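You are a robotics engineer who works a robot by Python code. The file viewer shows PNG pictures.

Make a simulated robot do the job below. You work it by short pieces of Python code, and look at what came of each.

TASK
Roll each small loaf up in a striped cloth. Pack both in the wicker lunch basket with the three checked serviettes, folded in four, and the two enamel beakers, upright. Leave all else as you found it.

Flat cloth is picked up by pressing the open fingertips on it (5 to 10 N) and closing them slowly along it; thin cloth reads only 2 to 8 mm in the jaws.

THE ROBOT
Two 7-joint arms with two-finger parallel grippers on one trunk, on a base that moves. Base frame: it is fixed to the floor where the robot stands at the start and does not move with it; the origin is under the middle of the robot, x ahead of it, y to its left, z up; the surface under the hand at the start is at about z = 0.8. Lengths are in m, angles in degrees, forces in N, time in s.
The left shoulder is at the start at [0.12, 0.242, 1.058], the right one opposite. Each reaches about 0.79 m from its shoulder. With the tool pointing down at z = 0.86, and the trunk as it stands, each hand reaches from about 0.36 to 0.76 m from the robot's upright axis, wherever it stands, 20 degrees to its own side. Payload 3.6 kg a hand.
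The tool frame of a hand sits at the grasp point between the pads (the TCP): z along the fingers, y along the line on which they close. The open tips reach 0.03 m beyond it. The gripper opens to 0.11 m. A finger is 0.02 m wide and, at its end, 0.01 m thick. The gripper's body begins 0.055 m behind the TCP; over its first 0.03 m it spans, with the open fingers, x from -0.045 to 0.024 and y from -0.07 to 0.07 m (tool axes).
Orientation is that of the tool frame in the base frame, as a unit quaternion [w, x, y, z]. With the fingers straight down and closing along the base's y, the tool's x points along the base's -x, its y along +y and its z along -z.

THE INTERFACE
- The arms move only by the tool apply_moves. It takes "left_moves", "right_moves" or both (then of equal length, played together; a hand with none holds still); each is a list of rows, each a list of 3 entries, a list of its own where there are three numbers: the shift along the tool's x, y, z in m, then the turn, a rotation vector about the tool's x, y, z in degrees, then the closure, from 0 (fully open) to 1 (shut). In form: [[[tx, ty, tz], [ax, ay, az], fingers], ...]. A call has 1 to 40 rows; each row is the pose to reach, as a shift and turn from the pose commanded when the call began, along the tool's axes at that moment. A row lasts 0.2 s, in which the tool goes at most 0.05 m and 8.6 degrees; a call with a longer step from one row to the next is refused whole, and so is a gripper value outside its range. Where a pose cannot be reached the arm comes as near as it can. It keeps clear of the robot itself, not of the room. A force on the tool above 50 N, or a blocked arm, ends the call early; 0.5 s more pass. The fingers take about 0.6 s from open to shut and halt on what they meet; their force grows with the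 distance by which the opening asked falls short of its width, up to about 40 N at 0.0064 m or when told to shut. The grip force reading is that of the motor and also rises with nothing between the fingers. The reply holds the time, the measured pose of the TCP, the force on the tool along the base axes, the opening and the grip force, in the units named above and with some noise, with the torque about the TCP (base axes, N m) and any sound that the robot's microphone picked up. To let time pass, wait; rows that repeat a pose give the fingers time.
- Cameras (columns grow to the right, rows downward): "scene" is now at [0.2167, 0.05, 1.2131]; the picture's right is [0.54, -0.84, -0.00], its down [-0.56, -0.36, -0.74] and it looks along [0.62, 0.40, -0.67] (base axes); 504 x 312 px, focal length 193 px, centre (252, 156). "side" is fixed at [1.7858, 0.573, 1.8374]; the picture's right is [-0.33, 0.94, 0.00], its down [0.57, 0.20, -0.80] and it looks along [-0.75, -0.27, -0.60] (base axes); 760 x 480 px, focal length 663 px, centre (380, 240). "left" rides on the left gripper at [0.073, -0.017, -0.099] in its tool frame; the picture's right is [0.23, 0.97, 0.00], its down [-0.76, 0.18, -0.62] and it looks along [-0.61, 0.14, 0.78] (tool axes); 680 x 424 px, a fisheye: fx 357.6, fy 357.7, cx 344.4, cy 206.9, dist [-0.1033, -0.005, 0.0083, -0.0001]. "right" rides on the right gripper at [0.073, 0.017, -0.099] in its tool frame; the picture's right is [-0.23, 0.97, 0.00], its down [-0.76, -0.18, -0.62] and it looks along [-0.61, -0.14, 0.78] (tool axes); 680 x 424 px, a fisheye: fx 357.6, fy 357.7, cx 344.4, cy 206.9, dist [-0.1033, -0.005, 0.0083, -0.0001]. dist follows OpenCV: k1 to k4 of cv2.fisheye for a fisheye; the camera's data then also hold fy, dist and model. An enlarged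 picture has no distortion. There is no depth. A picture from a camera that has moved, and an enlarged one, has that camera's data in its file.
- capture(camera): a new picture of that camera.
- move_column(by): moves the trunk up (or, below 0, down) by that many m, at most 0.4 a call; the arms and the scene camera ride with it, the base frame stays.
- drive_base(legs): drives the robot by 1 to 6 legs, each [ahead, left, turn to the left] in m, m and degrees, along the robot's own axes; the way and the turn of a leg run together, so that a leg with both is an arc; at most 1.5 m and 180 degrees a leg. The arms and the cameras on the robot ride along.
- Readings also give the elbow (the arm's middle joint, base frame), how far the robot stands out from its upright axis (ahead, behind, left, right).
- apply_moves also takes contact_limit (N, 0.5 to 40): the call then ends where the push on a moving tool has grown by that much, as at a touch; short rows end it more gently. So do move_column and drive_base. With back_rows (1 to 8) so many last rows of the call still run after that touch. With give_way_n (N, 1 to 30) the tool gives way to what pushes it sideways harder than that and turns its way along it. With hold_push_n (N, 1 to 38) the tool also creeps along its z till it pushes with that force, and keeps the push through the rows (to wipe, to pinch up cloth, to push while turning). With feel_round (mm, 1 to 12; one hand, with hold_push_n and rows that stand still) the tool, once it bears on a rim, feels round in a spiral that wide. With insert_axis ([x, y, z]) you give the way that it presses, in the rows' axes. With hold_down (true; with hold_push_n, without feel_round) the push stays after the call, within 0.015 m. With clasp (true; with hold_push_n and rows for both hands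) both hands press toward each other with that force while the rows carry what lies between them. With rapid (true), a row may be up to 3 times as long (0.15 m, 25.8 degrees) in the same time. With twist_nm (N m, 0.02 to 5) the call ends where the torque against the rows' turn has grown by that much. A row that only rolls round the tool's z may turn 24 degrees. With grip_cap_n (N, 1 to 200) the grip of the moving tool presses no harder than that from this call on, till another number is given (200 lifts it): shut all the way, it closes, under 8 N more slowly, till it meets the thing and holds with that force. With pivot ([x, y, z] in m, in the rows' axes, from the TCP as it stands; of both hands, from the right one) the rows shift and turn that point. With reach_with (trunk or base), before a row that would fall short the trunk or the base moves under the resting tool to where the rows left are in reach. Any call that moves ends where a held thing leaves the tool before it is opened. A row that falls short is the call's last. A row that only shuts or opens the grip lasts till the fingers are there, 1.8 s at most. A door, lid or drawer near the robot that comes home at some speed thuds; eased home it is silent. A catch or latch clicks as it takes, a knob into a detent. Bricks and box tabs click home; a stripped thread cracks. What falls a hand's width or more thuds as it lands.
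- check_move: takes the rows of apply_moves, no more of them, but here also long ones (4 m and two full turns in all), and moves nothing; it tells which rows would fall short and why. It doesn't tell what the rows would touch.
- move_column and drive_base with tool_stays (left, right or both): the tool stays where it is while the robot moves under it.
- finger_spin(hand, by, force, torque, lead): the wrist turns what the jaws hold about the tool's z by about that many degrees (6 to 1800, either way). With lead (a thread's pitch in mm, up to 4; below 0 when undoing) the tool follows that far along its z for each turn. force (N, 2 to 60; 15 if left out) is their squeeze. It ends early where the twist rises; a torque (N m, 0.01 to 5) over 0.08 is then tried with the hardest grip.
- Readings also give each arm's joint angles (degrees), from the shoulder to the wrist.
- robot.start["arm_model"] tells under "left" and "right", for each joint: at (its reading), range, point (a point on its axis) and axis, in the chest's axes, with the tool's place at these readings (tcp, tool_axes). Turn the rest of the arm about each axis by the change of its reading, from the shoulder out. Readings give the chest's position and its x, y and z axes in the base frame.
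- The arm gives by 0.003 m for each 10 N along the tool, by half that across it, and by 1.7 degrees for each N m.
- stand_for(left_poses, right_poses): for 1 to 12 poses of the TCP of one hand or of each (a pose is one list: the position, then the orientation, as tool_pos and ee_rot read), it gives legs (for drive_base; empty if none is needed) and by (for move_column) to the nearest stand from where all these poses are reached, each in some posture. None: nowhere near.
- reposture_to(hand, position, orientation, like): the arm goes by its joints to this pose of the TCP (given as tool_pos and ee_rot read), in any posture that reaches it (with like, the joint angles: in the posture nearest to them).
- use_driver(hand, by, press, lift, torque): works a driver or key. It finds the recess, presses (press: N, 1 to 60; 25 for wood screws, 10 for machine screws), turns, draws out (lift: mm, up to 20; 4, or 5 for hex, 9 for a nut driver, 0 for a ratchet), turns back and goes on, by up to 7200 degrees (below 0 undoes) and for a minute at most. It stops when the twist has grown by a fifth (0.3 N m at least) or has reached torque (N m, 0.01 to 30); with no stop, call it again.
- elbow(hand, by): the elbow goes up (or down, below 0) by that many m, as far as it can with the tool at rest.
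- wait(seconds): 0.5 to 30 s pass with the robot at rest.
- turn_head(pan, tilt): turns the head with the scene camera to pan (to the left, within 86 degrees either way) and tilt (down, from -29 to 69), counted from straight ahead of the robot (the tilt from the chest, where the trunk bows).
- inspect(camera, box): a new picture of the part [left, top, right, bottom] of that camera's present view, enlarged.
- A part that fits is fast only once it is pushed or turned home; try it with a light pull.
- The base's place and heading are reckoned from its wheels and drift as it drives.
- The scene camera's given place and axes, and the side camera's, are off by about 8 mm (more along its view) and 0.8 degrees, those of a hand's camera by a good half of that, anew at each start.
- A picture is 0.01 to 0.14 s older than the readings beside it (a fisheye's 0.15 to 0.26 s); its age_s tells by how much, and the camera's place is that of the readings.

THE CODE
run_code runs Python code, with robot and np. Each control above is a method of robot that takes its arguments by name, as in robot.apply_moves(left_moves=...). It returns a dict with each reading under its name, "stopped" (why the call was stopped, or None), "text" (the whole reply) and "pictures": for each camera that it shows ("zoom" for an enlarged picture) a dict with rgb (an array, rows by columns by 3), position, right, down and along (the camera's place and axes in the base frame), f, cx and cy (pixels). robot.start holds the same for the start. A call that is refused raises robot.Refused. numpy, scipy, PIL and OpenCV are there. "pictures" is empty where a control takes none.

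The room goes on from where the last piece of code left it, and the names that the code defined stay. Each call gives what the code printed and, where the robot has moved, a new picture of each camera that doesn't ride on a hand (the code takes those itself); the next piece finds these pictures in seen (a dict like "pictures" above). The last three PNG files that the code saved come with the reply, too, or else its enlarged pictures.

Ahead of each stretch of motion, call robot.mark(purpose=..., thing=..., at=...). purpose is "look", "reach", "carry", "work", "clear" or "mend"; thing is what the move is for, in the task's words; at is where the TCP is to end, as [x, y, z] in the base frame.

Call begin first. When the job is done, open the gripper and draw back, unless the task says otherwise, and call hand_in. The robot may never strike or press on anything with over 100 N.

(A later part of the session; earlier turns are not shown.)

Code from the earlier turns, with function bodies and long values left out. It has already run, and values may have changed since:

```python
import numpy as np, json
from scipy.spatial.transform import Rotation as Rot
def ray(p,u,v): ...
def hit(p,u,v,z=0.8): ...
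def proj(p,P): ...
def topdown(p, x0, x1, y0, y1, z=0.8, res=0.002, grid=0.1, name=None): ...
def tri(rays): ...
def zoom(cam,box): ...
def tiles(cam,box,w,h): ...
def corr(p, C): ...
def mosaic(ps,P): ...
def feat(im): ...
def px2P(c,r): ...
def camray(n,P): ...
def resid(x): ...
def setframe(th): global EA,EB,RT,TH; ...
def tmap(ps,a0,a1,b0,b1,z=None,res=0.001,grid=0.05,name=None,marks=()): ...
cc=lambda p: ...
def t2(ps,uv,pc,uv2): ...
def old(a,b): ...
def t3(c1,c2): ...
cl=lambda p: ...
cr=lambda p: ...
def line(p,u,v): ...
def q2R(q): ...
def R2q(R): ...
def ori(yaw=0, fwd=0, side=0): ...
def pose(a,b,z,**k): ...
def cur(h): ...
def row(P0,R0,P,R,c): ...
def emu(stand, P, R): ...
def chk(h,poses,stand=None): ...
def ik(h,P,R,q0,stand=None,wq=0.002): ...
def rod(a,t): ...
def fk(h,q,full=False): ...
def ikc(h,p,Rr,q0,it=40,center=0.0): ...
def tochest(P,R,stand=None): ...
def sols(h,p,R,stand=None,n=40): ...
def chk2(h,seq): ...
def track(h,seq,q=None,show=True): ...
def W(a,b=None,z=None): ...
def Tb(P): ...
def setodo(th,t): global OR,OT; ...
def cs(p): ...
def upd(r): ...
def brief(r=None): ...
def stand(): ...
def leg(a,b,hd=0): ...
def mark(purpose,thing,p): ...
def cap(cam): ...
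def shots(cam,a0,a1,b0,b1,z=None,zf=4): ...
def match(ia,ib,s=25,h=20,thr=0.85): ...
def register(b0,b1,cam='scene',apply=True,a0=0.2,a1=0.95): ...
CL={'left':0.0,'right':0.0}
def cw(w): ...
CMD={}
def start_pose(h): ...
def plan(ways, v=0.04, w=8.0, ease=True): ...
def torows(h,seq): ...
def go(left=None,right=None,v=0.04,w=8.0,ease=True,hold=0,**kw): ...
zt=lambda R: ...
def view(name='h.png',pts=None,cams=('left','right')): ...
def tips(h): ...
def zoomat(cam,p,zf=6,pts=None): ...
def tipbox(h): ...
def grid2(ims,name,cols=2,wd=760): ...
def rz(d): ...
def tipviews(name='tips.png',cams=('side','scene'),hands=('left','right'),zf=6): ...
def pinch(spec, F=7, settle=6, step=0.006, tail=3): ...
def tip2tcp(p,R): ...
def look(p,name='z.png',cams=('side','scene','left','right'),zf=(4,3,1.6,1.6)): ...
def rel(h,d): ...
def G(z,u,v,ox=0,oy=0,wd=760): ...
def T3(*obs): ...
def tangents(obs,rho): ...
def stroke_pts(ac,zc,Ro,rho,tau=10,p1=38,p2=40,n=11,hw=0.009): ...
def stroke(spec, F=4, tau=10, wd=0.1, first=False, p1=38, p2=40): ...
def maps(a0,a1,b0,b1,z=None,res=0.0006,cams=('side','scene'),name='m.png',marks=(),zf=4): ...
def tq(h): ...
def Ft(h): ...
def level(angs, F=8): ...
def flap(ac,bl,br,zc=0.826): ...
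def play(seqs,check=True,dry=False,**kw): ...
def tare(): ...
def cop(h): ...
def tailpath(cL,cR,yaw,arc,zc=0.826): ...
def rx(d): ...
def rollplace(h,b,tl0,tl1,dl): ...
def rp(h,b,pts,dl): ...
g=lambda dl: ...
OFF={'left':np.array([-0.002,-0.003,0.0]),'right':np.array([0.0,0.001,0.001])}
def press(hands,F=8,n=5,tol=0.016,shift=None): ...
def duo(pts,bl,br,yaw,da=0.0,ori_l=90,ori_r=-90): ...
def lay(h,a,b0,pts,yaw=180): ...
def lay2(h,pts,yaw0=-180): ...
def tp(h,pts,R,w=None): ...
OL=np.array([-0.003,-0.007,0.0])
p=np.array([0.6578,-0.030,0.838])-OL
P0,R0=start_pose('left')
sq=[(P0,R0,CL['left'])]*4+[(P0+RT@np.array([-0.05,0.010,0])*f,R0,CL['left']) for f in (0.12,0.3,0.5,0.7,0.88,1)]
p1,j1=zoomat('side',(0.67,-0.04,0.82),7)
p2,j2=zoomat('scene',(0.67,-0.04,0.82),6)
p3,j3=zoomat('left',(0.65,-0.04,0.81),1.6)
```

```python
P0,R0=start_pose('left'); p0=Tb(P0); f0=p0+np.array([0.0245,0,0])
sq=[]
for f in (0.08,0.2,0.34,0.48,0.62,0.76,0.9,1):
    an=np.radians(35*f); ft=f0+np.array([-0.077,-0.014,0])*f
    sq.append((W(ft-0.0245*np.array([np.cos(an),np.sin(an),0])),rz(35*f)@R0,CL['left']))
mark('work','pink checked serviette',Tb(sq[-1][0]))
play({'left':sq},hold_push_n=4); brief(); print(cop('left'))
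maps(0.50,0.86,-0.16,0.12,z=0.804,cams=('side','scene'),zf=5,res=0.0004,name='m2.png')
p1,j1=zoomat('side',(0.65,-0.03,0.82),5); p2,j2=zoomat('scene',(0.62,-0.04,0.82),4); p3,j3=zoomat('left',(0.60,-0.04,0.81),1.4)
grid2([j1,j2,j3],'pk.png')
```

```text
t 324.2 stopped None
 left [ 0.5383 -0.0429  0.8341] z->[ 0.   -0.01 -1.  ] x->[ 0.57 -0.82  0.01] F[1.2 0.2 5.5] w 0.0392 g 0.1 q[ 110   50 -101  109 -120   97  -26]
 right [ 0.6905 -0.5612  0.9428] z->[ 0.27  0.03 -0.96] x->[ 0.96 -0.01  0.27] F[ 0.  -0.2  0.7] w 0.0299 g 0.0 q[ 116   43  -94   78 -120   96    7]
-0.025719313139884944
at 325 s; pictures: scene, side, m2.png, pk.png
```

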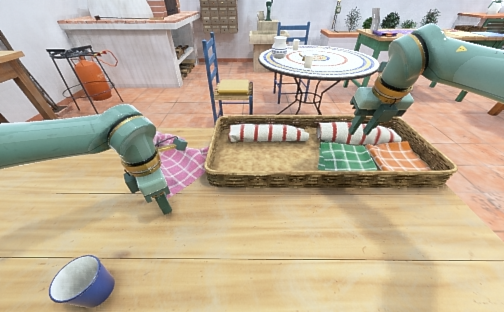

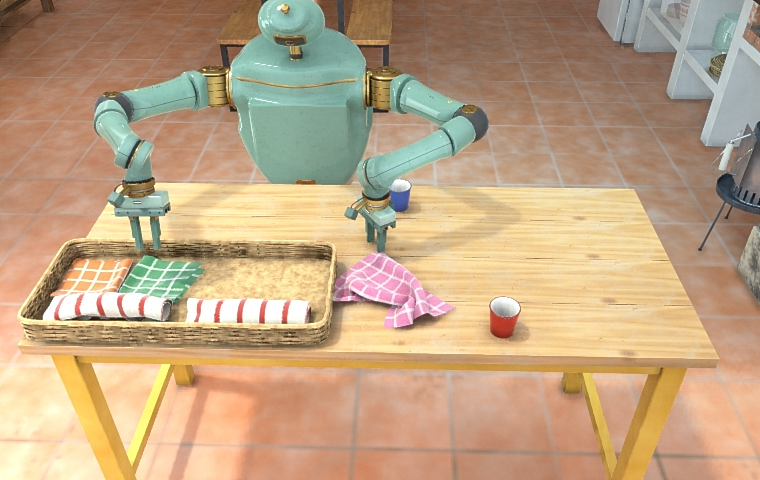

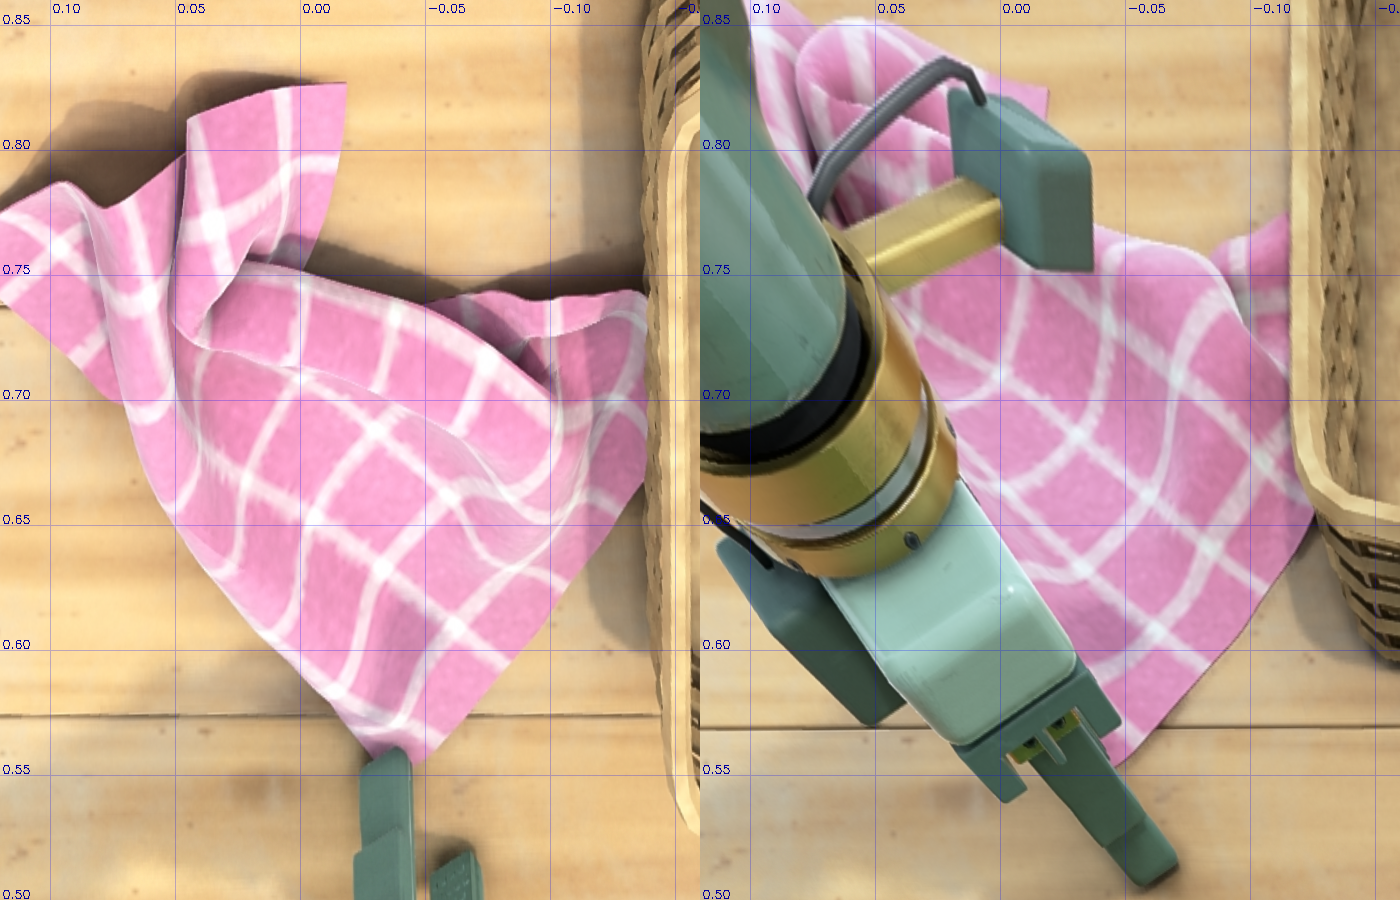

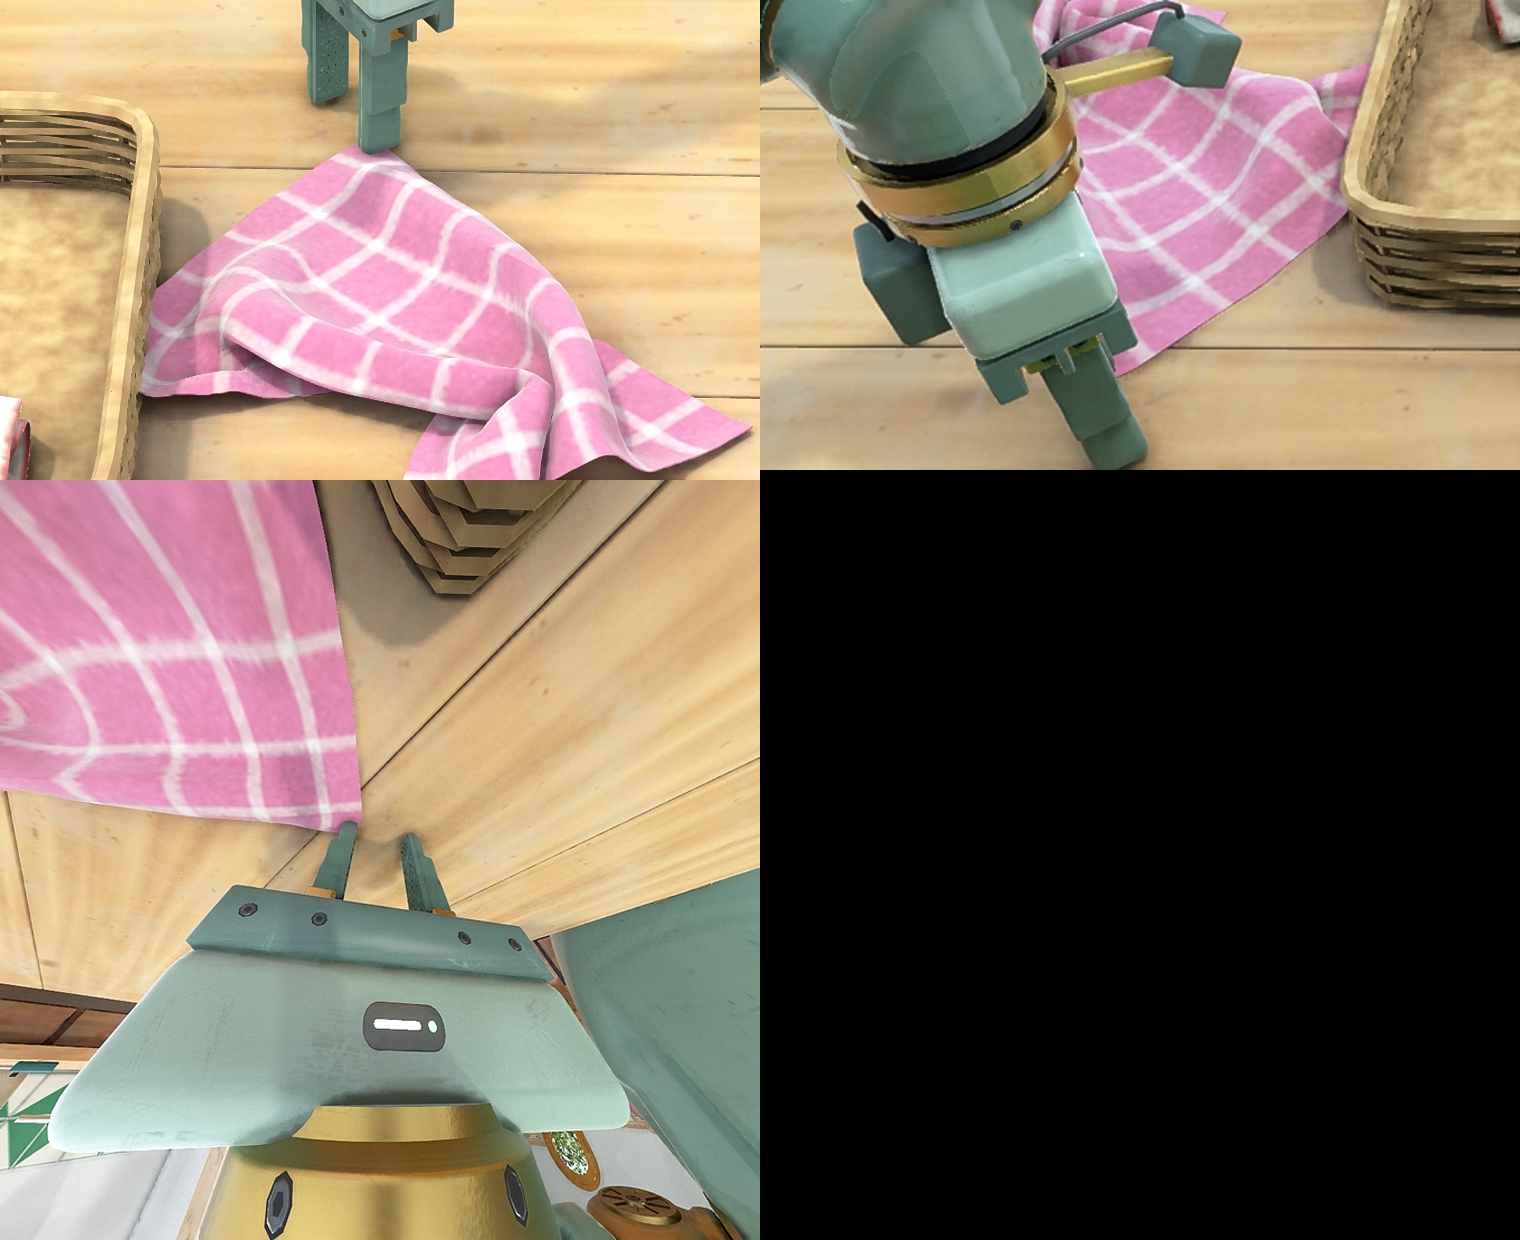

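```python
P0,R0=start_pose('left'); p0=Tb(P0)
sq=[(W(p0+np.array([-0.075,-0.04,0])*f),rz(8*f)@R0,CL['left']) for f in (0.1,0.26,0.44,0.62,0.8,0.93,1)]
mark('work','pink checked serviette',Tb(sq[-1][0]))
play({'left':sq},hold_push_n=4); brief()
mark('reach','pink checked serviette',(0.66,0.08,0.84))
go(left=[(rel('left',(0,0,0.035)),None,None),((0.52,-0.08,0.935),ori(95),0.04)],right=[((0.66,-0.53,0.95),ori(-170,10),0.035),((0.55,-0.42,0.945),ori(-145),0.04)],v=0.04); brief()
maps(0.42,0.82,-0.20,0.16,z=0.804,cams=('side','scene'),zf=4,res=0.0005,name='m2.png')
```

```text
t 326.7 stopped None
 left [ 0.4636 -0.0829  0.8336] z->[-0. -0. -1.] x->[ 0.68 -0.73  0.  ] F[0.8 0.7 3.6] w 0.0392 g 0.7 q[ 108   50  -99  125 -124  100   -2]
 right [ 0.6907 -0.5611  0.9427] z->[ 0.27  0.03 -0.96] x->[ 0.96 -0.01  0.27] F[ 0.  -0.2  0.6] w 0.0299 g 0.0 q[ 116   43  -94   78 -120   96    7]
t 329.2 stopped None
 left [ 0.5201 -0.0809  0.9343] z->[ 0. -0. -1.] x->[ 0.09 -1.    0.  ] F[ 0.2 -0.2 -0.1] w 0.0391 g 0.0 q[ 123   45  -99  112 -112  108  -54]
 right [ 0.5492 -0.4193  0.9448] z->[ 0.  0. -1.] x->[0.82 0.57 0.  ] F[-0.   0.2  0.5] w 0.0403 g 0.0 q[ 122   35  -96  102 -113  109   -4]
at 329 s; pictures: scene, side, m2.png
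```

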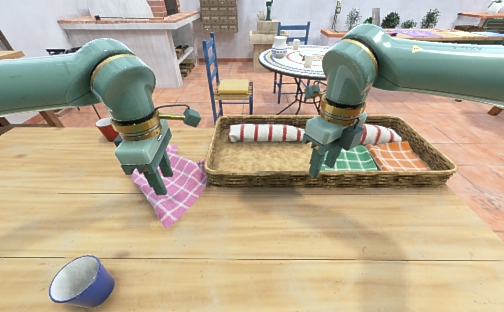

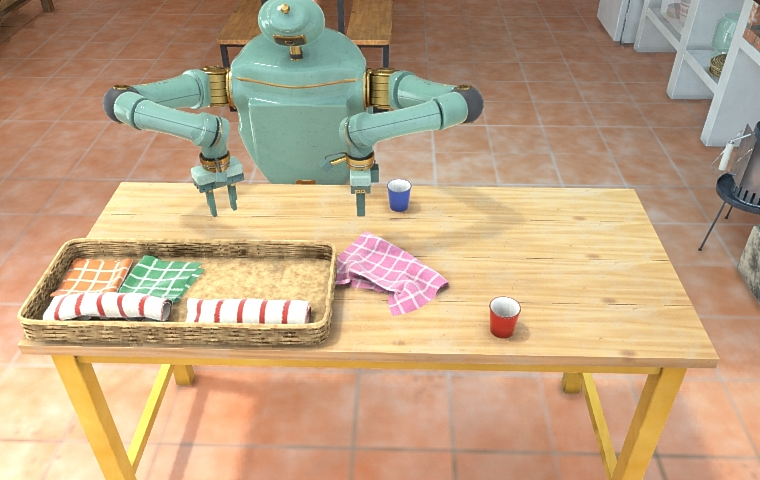

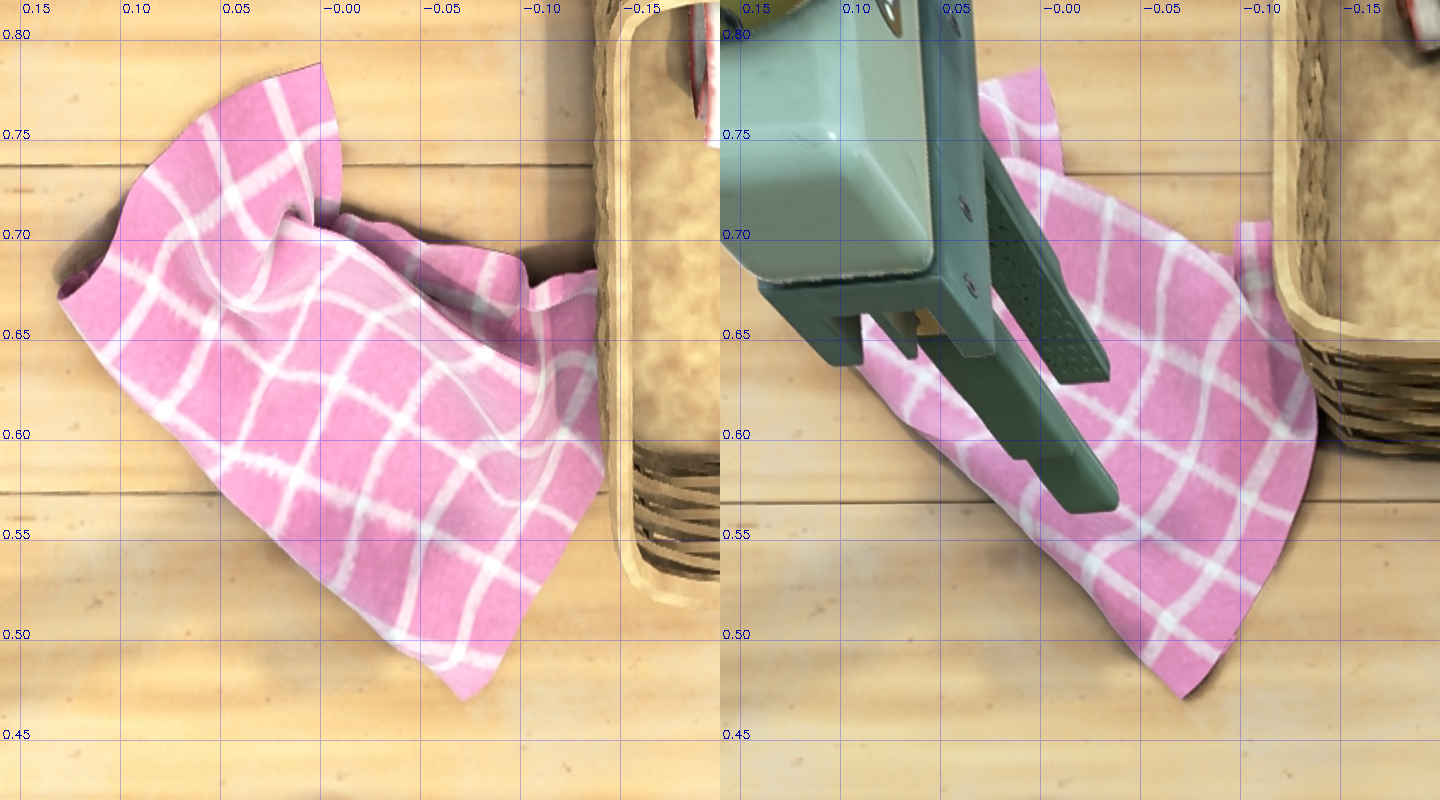

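```python
mark('reach','pink checked serviette',(0.50,-0.07,0.84))
r=upd(robot.drive_base(legs=[leg(0.019,-0.12)])); CMD.clear(); print(r['stopped'])
register(-0.6,0.3); print(stand()); brief()
maps(0.42,0.82,-0.20,0.16,z=0.804,cams=('side','scene'),zf=4,res=0.0005,name='m2.png')
p1,j1=zoomat('side',(0.52,-0.06,0.81),8); p2,j2=zoomat('scene',(0.52,-0.06,0.81),5)
grid2([j1,j2],'pk.png')
```

```text
None
scene n 63 inl 38 rot 0.00 scale 0.9995 shift(table) [-0.0019 -0.0003] spread [0.17 0.23]
[ 0.02244543 -0.1345831  -0.19904553]
t 331.1 stopped None
 left [0.5207 0.0609 0.934 ] z->[ 0. -0. -1.] x->[ 0.09 -1.    0.  ] F[-0.1 -0.2 -0.4] w 0.0391 g 0.0 q[ 123   45  -99  112 -112  108  -54]
 right [ 0.5489 -0.277   0.9449] z->[ 0.  0. -1.] x->[0.82 0.57 0.  ] F[-0.3 -0.1  0.5] w 0.0403 g 0.0 q[ 122   35  -96  102 -112  109   -4]
at 331 s; pictures: scene, side, m2.png, pk.png
```

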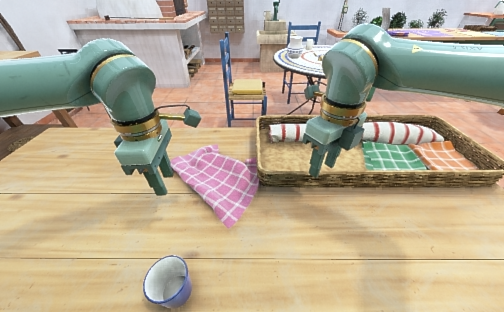

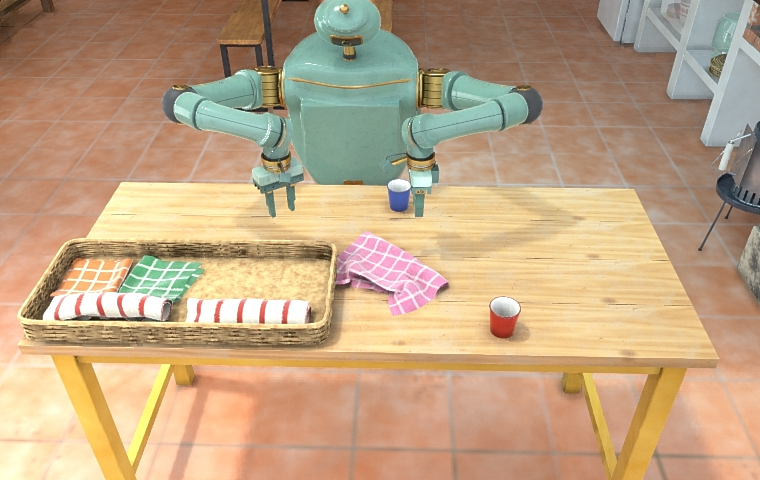

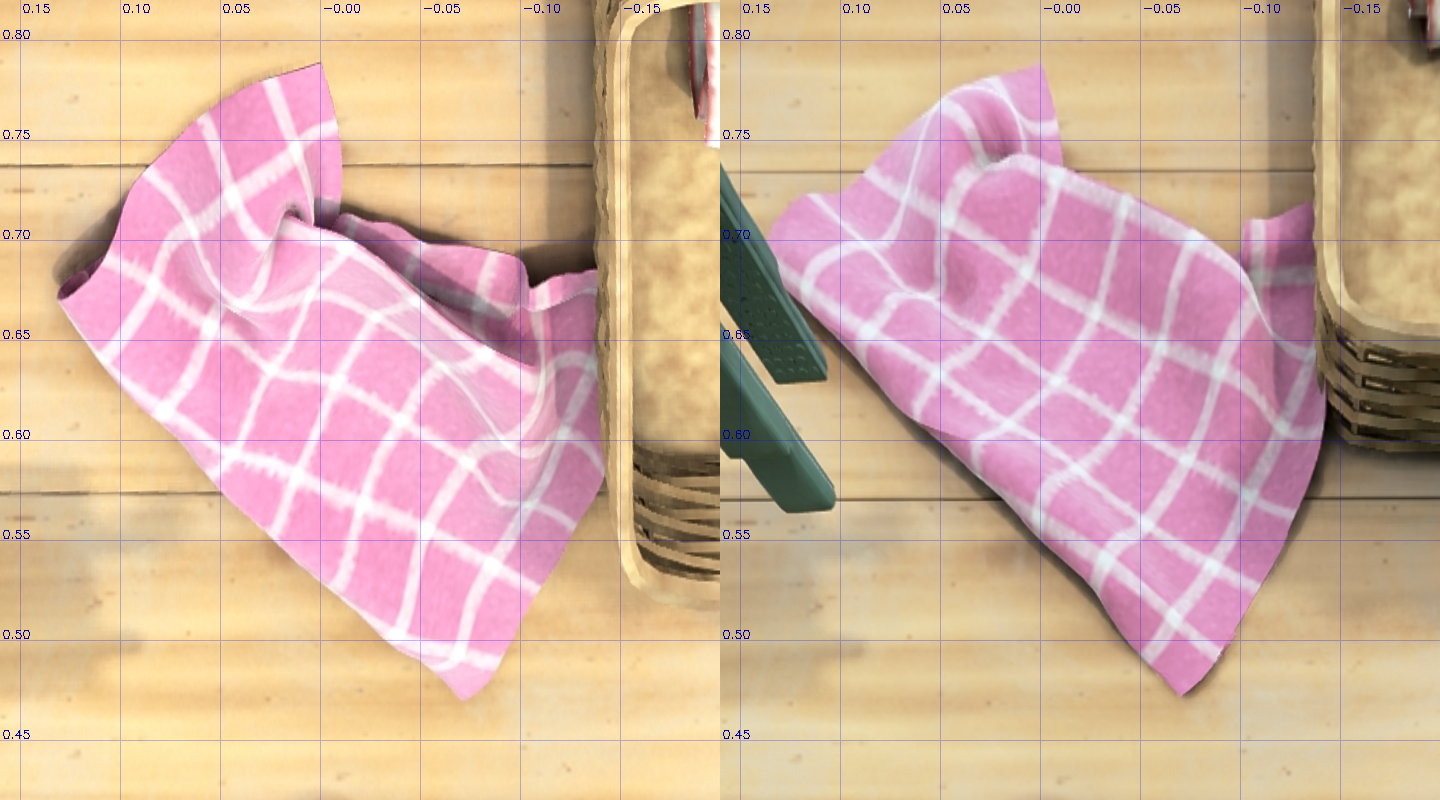

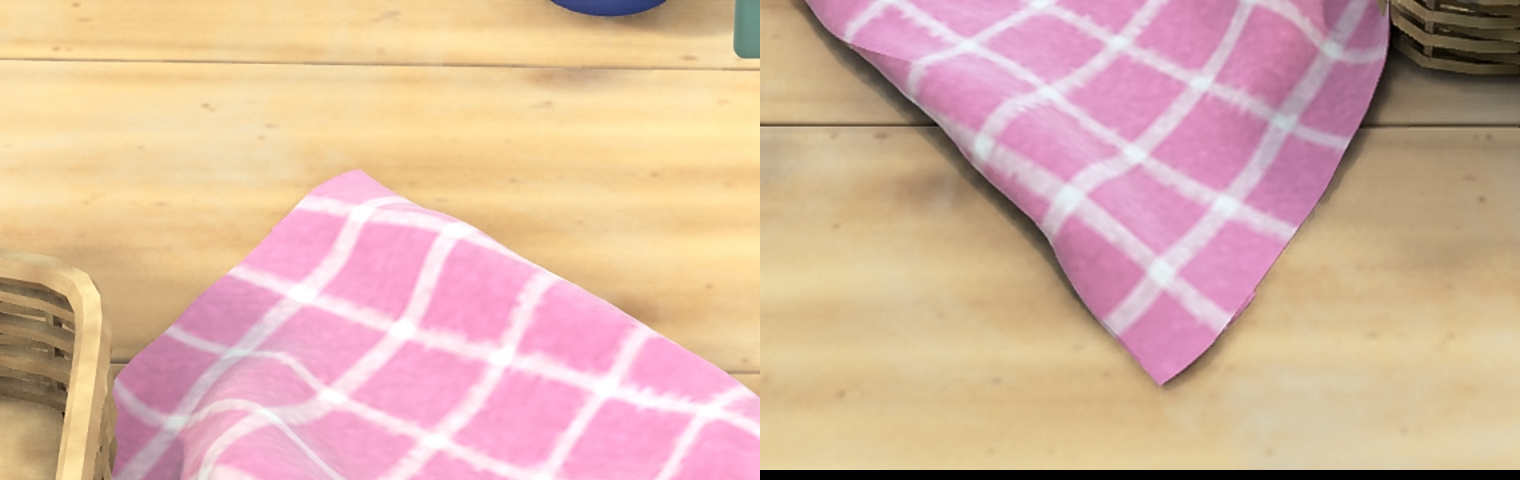

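```python
p1,j1=zoomat('side',(0.75,0.02,0.81),10); p2,j2=zoomat('scene',(0.75,0.02,0.81),10)
grid2([j1,j2],'pk.png')
def oz(yaw,tilt,az):
    # hand yaw, fingers leaning by tilt toward table azimuth az
    ax=RT@np.array([np.sin(np.radians(az)),-np.cos(np.radians(az)),0])
    return Rot.from_rotvec(ax*np.radians(tilt)).as_matrix()@ori(yaw)
print(np.round(zt(oz(180,20,0)),2),np.round(zt(oz(270,25,90)),2))
q=track('left',[(None,(0.68,0.03,0.92),oz(150,15,0)),(None,(0.755,0.022,0.835),oz(180,18,0)),(None,(0.70,0.04,1.0),oz(205,22,25)),(None,(0.60,0.07,1.15),oz(240,25,60)),(None,(0.50,0.09,1.24),oz(270,25,90)),
  (None,(0.55,0.18,1.13),oz(270,18,90)),(None,(0.47,0.18,0.99),oz(270,18,90)),(None,(0.62,0.18,0.85),ori(270,-18,15))])
q=track('right',[(None,(0.50,-0.15,0.96),ori(-100,0,45)),(None,(0.50,0.02,0.95),ori(-90,0,75)),(None,(0.55,-0.08,1.13),ori(-90,0,10)),(None,(0.47,-0.08,0.99),ori(-90,0,5)),(None,(0.62,-0.08,0.85),ori(-90,-18,5))])
```

```text
[ 0.34  0.   -0.94] [ 0.    0.42 -0.91]
   [0.68 0.03 0.92] [ 119.   28. -102.   80. -117.   91.   -5.] err 0.000 elbow [0.34 0.35 1.12]
   [0.76 0.02 0.84] [ 107.   16. -103.   53. -115.   78.   18.] err 0.000 elbow [0.38 0.29 1.06]
   [0.7  0.04 1.  ] [ 129.   23. -107.   73. -119.   99.   44.] err 0.000 elbow [0.34 0.32 1.17]
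   [0.6  0.07 1.15] [ 153.   22. -114.   77. -120.  131.   57.] err 0.000 elbow [0.28 0.29 1.27]
   [0.5  0.09 1.24] [ 170.   19. -124.   75. -132.  164.   48.] err 0.019 elbow [0.22 0.26 1.32]
   [0.55 0.18 1.13] [ 157.   38. -121.   86. -121.  140.   72.] err 0.000 elbow [0.22 0.36 1.25]
   [0.47 0.18 0.99] [ 143.   57. -112.  121. -125.  131.  101.] err 0.000 elbow [0.19 0.43 1.17]
   [0.62 0.18 0.85] [ 116.   31. -116.   65. -118.  121.   81.] err 0.000 elbow [0.33 0.36 1.09]
   [ 0.5  -0.15  0.96] [102.  40. -79. 115. -94.  66. -26.] err 0.000 elbow [ 0.55 -0.41  1.05]
   [0.5  0.02 0.95] [ 86.  18. -78. 103. -96.  30. -27.] err 0.000 elbow [ 0.55 -0.3   0.96]
   [ 0.55 -0.08  1.13] [140.   0. -93.  60. -93. 117. -66.] err 0.000 elbow [ 0.49 -0.22  1.23]
   [ 0.47 -0.08  0.99] [ 128.    7.  -92.   96. -100.  101.  -33.] err 0.000 elbow [ 0.53 -0.24  1.17]
   [ 0.62 -0.08  0.85] [ 105.  -20. -101.   16. -106.  120.  -96.] err 0.002 elbow [ 0.48 -0.11  1.05]
at 331 s; pictures: pk.png
```

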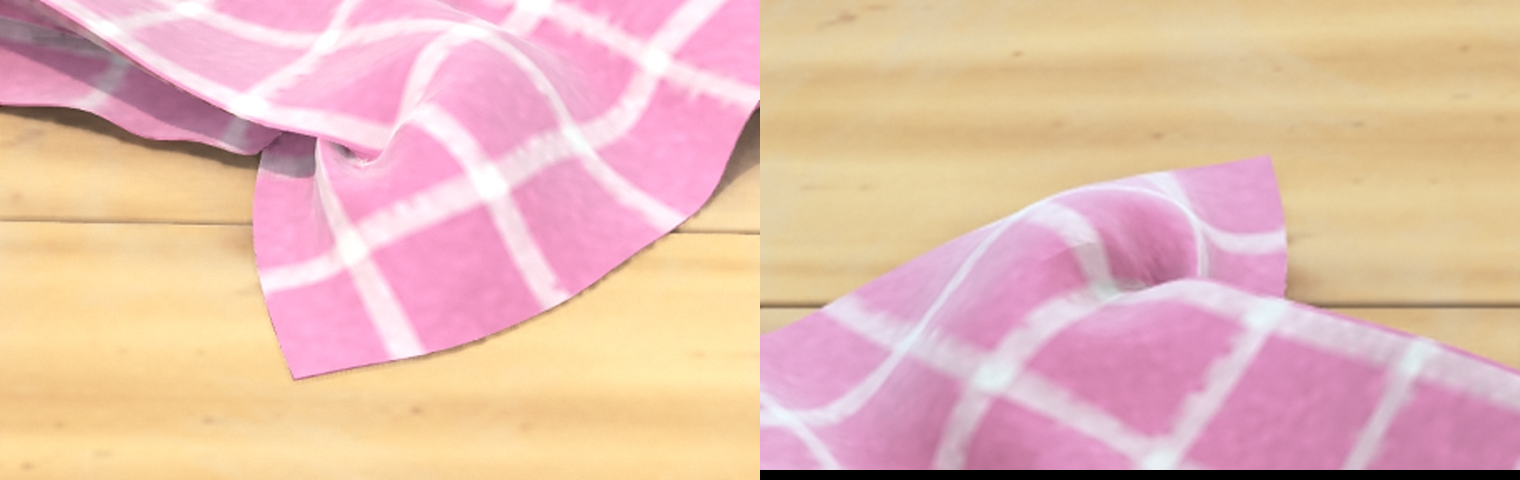

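```python
RD_=rx(0.5)@oz(180,18,0); pD=np.array([0.7592,0.020,0.8346])
mark('reach','pink checked serviette',pD)
go(left=[((0.66,0.04,0.925),oz(145,11,0),0.036),(pD-OFF['left']-0.045*zt(RD_),RD_,0.034),(pD-OFF['left']-0.024*zt(RD_),RD_,0.034)],v=[0.045,0.04,0.02],w=8.3,hold=1); brief()
zz=tipviews(cams=('side','scene','hand'),hands=('left',))
grid2([zoomat('side',(0.76,0.02,0.82),8,tipbox('left')+RT@OFF['left'])[1],zoomat('scene',(0.76,0.02,0.82),8,tipbox('left')+RT@OFF['left'])[1],zoomat('left',(0.765,0.02,0.81),2.5)[1]],'tips.png')
```

```text
t 334.0 stopped None
 left [0.7543 0.0266 0.8572] z->[ 0.31  0.01 -0.95] x->[ 0.95 -0.    0.31] F[ 0.  -0.2 -0.1] w 0.0331 g 0.1 q[ 104   18  -90   55 -129   89   13]
 right [ 0.549  -0.2773  0.945 ] z->[ 0.  0. -1.] x->[0.82 0.57 0.  ] F[-0.2  0.2  0.5] w 0.0403 g 0.0 q[ 122   35  -96  102 -112  109   -4]
at 334 s; pictures: scene, side, tips.png
```

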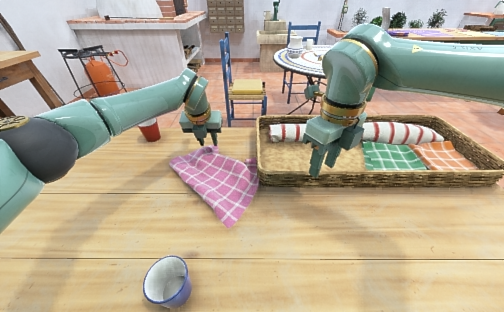

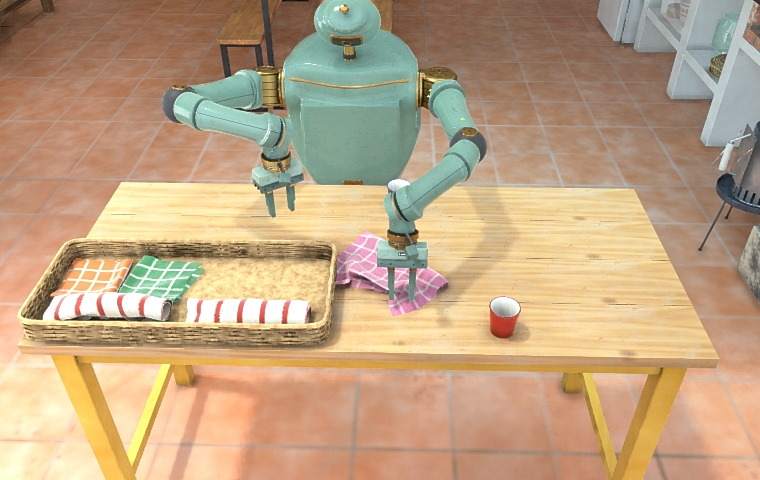

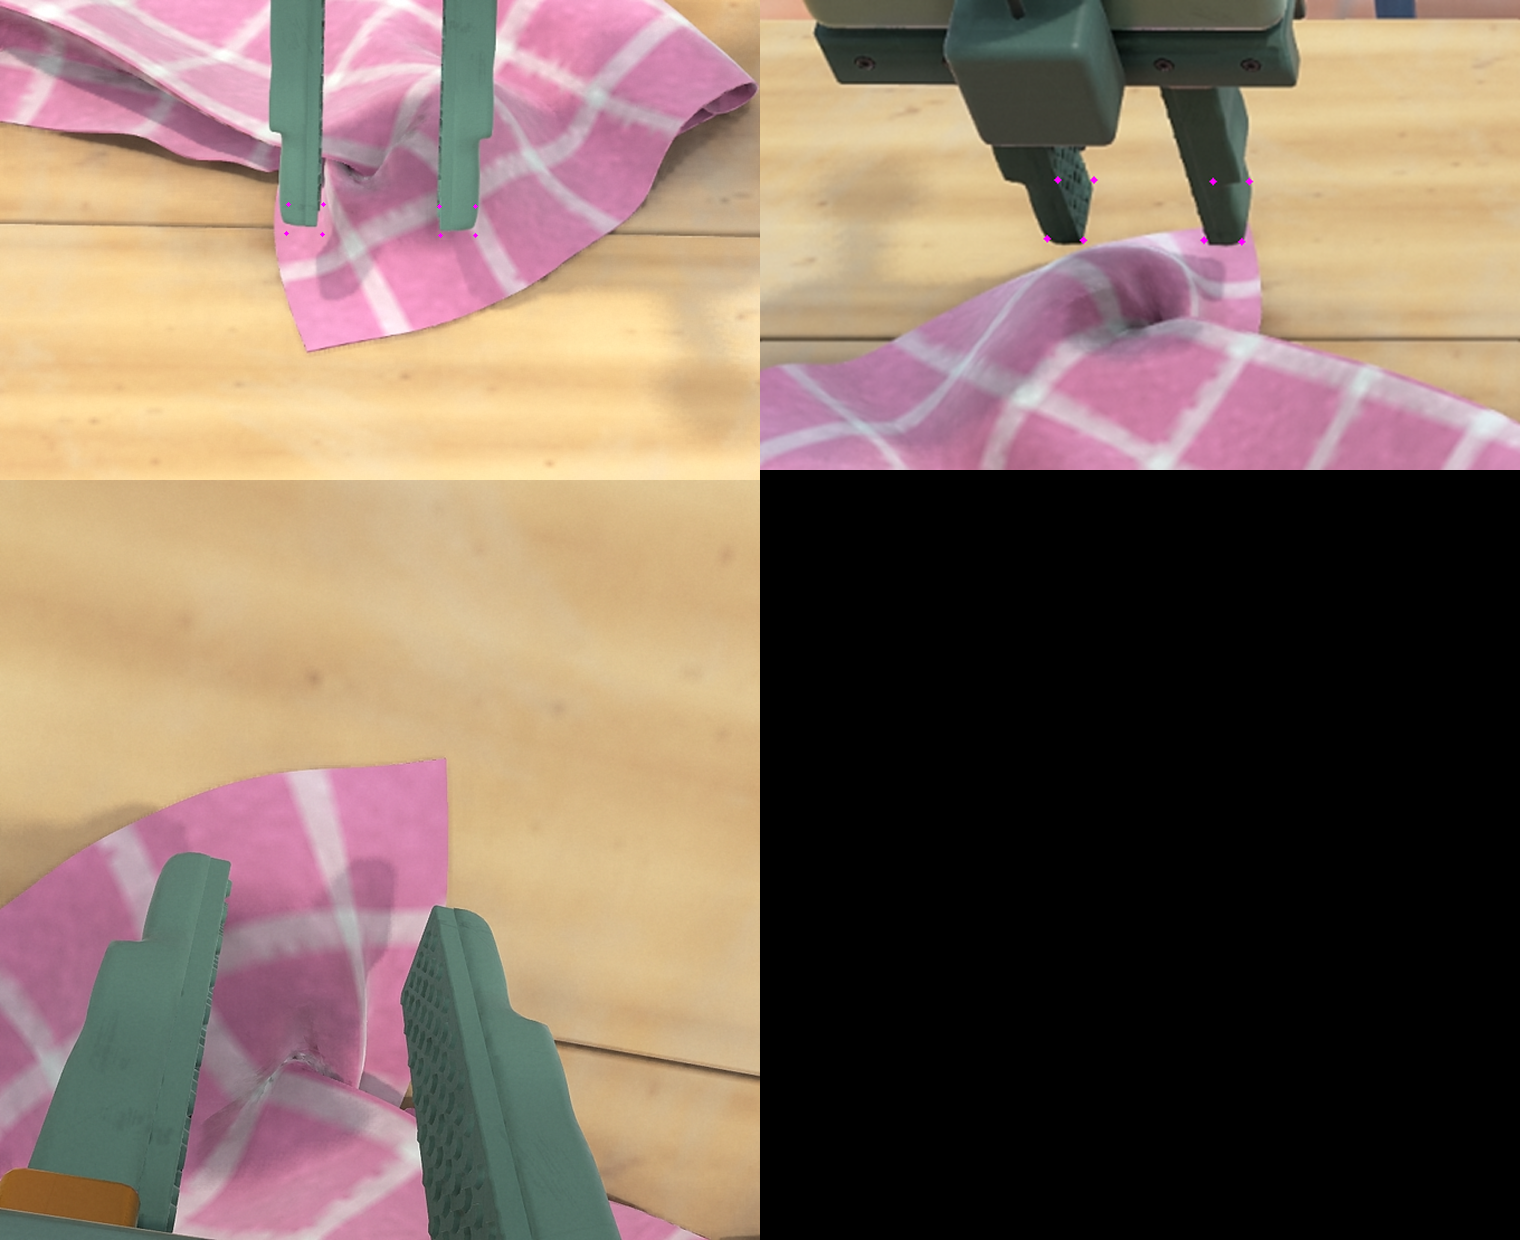

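```python
pD=np.array([0.760,0.022,0.8346])
mark('work','pink checked serviette',pD)
go(left=[(pD-OFF['left']-0.005*zt(RD_),RD_,0.034)],v=0.012)
tare(); ok=press(['left'],7); print(ok)
if ok:
    pinch({'left':(rel('left',(0,0,0)),(0,0,0))},F=7,settle=1); brief()
grid2([zoomat('side',(0.76,0.02,0.82),8)[1],zoomat('scene',(0.76,0.02,0.82),8)[1],zoomat('left',(0.765,0.02,0.81),2.5)[1]],'tips.png')
```

```text
tare {'left': (array([-0.1, -0.4, -0.2]), array([ 0.05, -0.03,  0.02])), 'right': (array([-0.1,  0.1,  0.5]), array([-0.01, -0.02,  0.  ]))}
cop {'left': (0.0038, array([-1.3,  0.4,  7.4]), array([ 0.31 ,  0.012, -0.951]))}
True
t 343.8 stopped None
 left [0.7634 0.0287 0.8363] z->[ 0.31  0.01 -0.95] x->[ 0.95 -0.    0.31] F[-1.3 -0.7  6.4] w 0.0022 g 12.7 q[ 102   16  -90   50 -129   86   12]
 right [ 0.5484 -0.2774  0.9454] z->[ 0.  0. -1.] x->[0.82 0.57 0.  ] F[-0.3  0.2  0.8] w 0.0403 g 0.1 q[ 122   35  -96  102 -112  109   -4]
at 344 s; pictures: scene, side, tips.png
```

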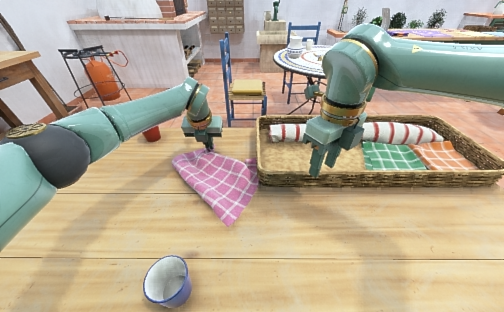

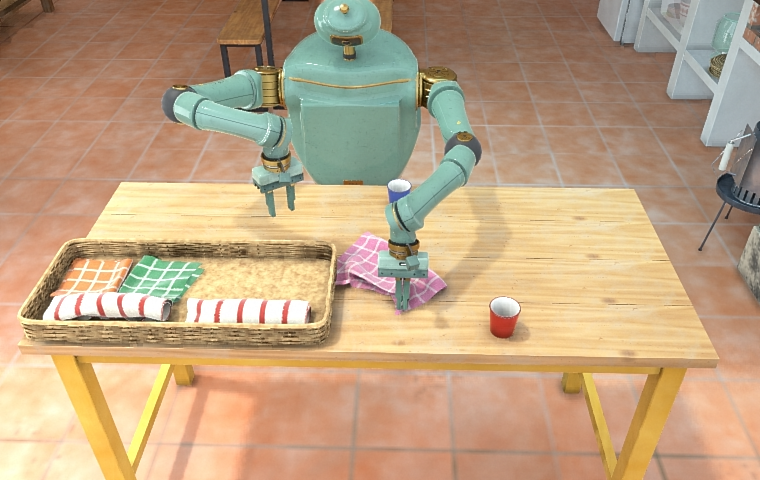

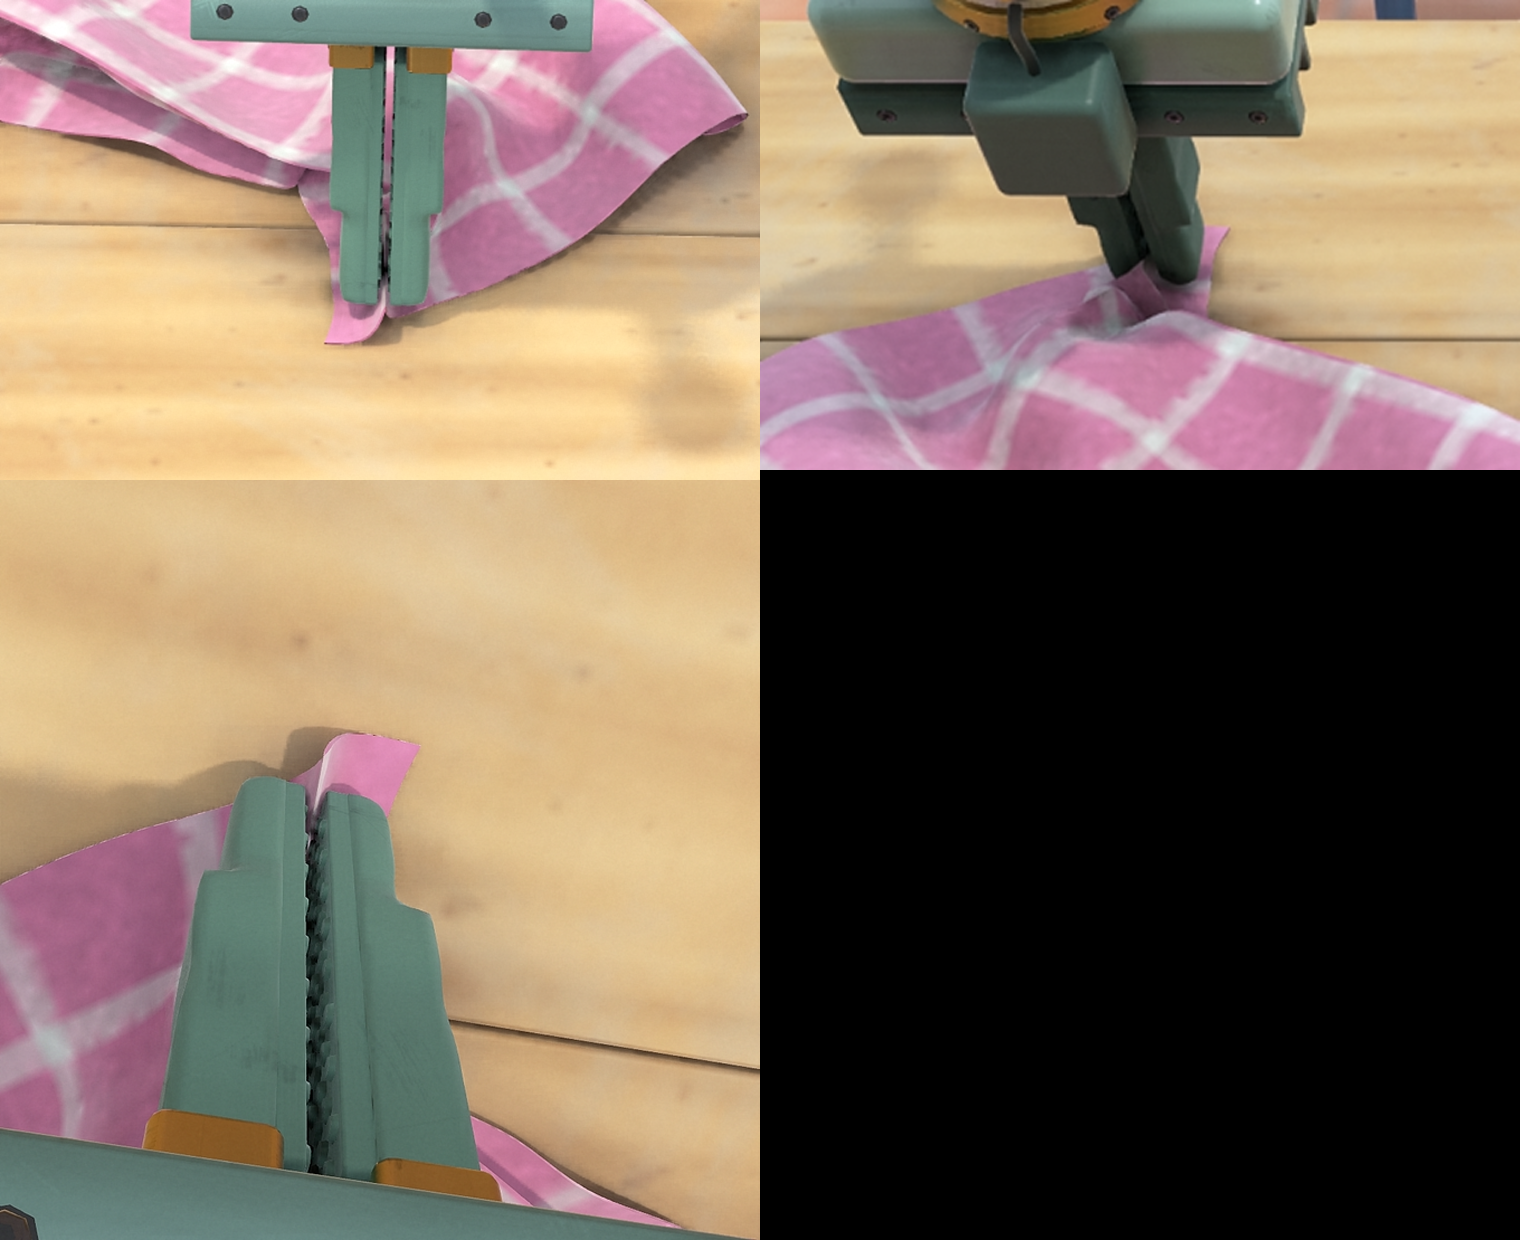

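```python
Lw=[((0.74,0.04,0.92),oz(186,22,6),None),((0.68,0.07,1.05),oz(212,32,32),None),((0.61,0.11,1.16),oz(245,38,65),None),((0.56,0.14,1.215),oz(268,40,88),None)]
Rw=[((0.545,-0.27,0.95),ori(-135,0,8),0.04),((0.54,-0.24,0.955),ori(-115,0,28),0.04),((0.53,-0.19,0.96),ori(-100,0,50),0.04),((0.53,-0.15,0.965),ori(-90,0,66),0.04)]
track('left',[(None,p,R) for p,R,w in Lw])
go(left=Lw,right=Rw,v=0.03,dry=True)
mark('work','pink checked serviette',Lw[-1][0])
go(left=Lw,right=Rw,v=0.03,hold=2); brief()
p1,j1=zoomat('side',(0.56,0.12,1.0),3); p2,j2=zoomat('scene',(0.56,0.10,1.0),1.3); p3,j3=zoomat('right',(0.56,0.10,0.98),1.3)
grid2([j1,j2,j3],'pk.png')
```

```text
[0.74 0.04 0.92] [ 118.   23. -105.   66. -117.   84.   27.] err 0.000 elbow [0.36 0.32 1.11]
   [0.68 0.07 1.05] [ 138.   27. -110.   84. -126.  103.   53.] err 0.000 elbow [0.31 0.33 1.2 ]
   [0.61 0.11 1.16] [ 156.   21. -121.   80. -128.  131.   58.] err 0.000 elbow [0.28 0.29 1.28]
   [0.56 0.14 1.22] [ 167.   14. -137.   72. -126.  148.   53.] err 0.000 elbow [0.25 0.25 1.32]
17 rows every row is in reach
t 347.7 stopped None
 left [0.5609 0.14   1.2135] z->[ 0.02  0.64 -0.77] x->[0.03 0.77 0.64] F[-0.2 -0.2 -0.3] w 0.0022 g 13.4 q[ 165   16 -132   72 -135  155   49]
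 right [ 0.5305 -0.1502  0.9647] z->[-0.    0.91 -0.41] x->[-0.    0.41  0.91] F[-1.4  0.   0.3] w 0.0403 g 0.1 q[ 84  42 -65 110 -83  55 -52]
at 351 s; pictures: scene, side, pk.png
```

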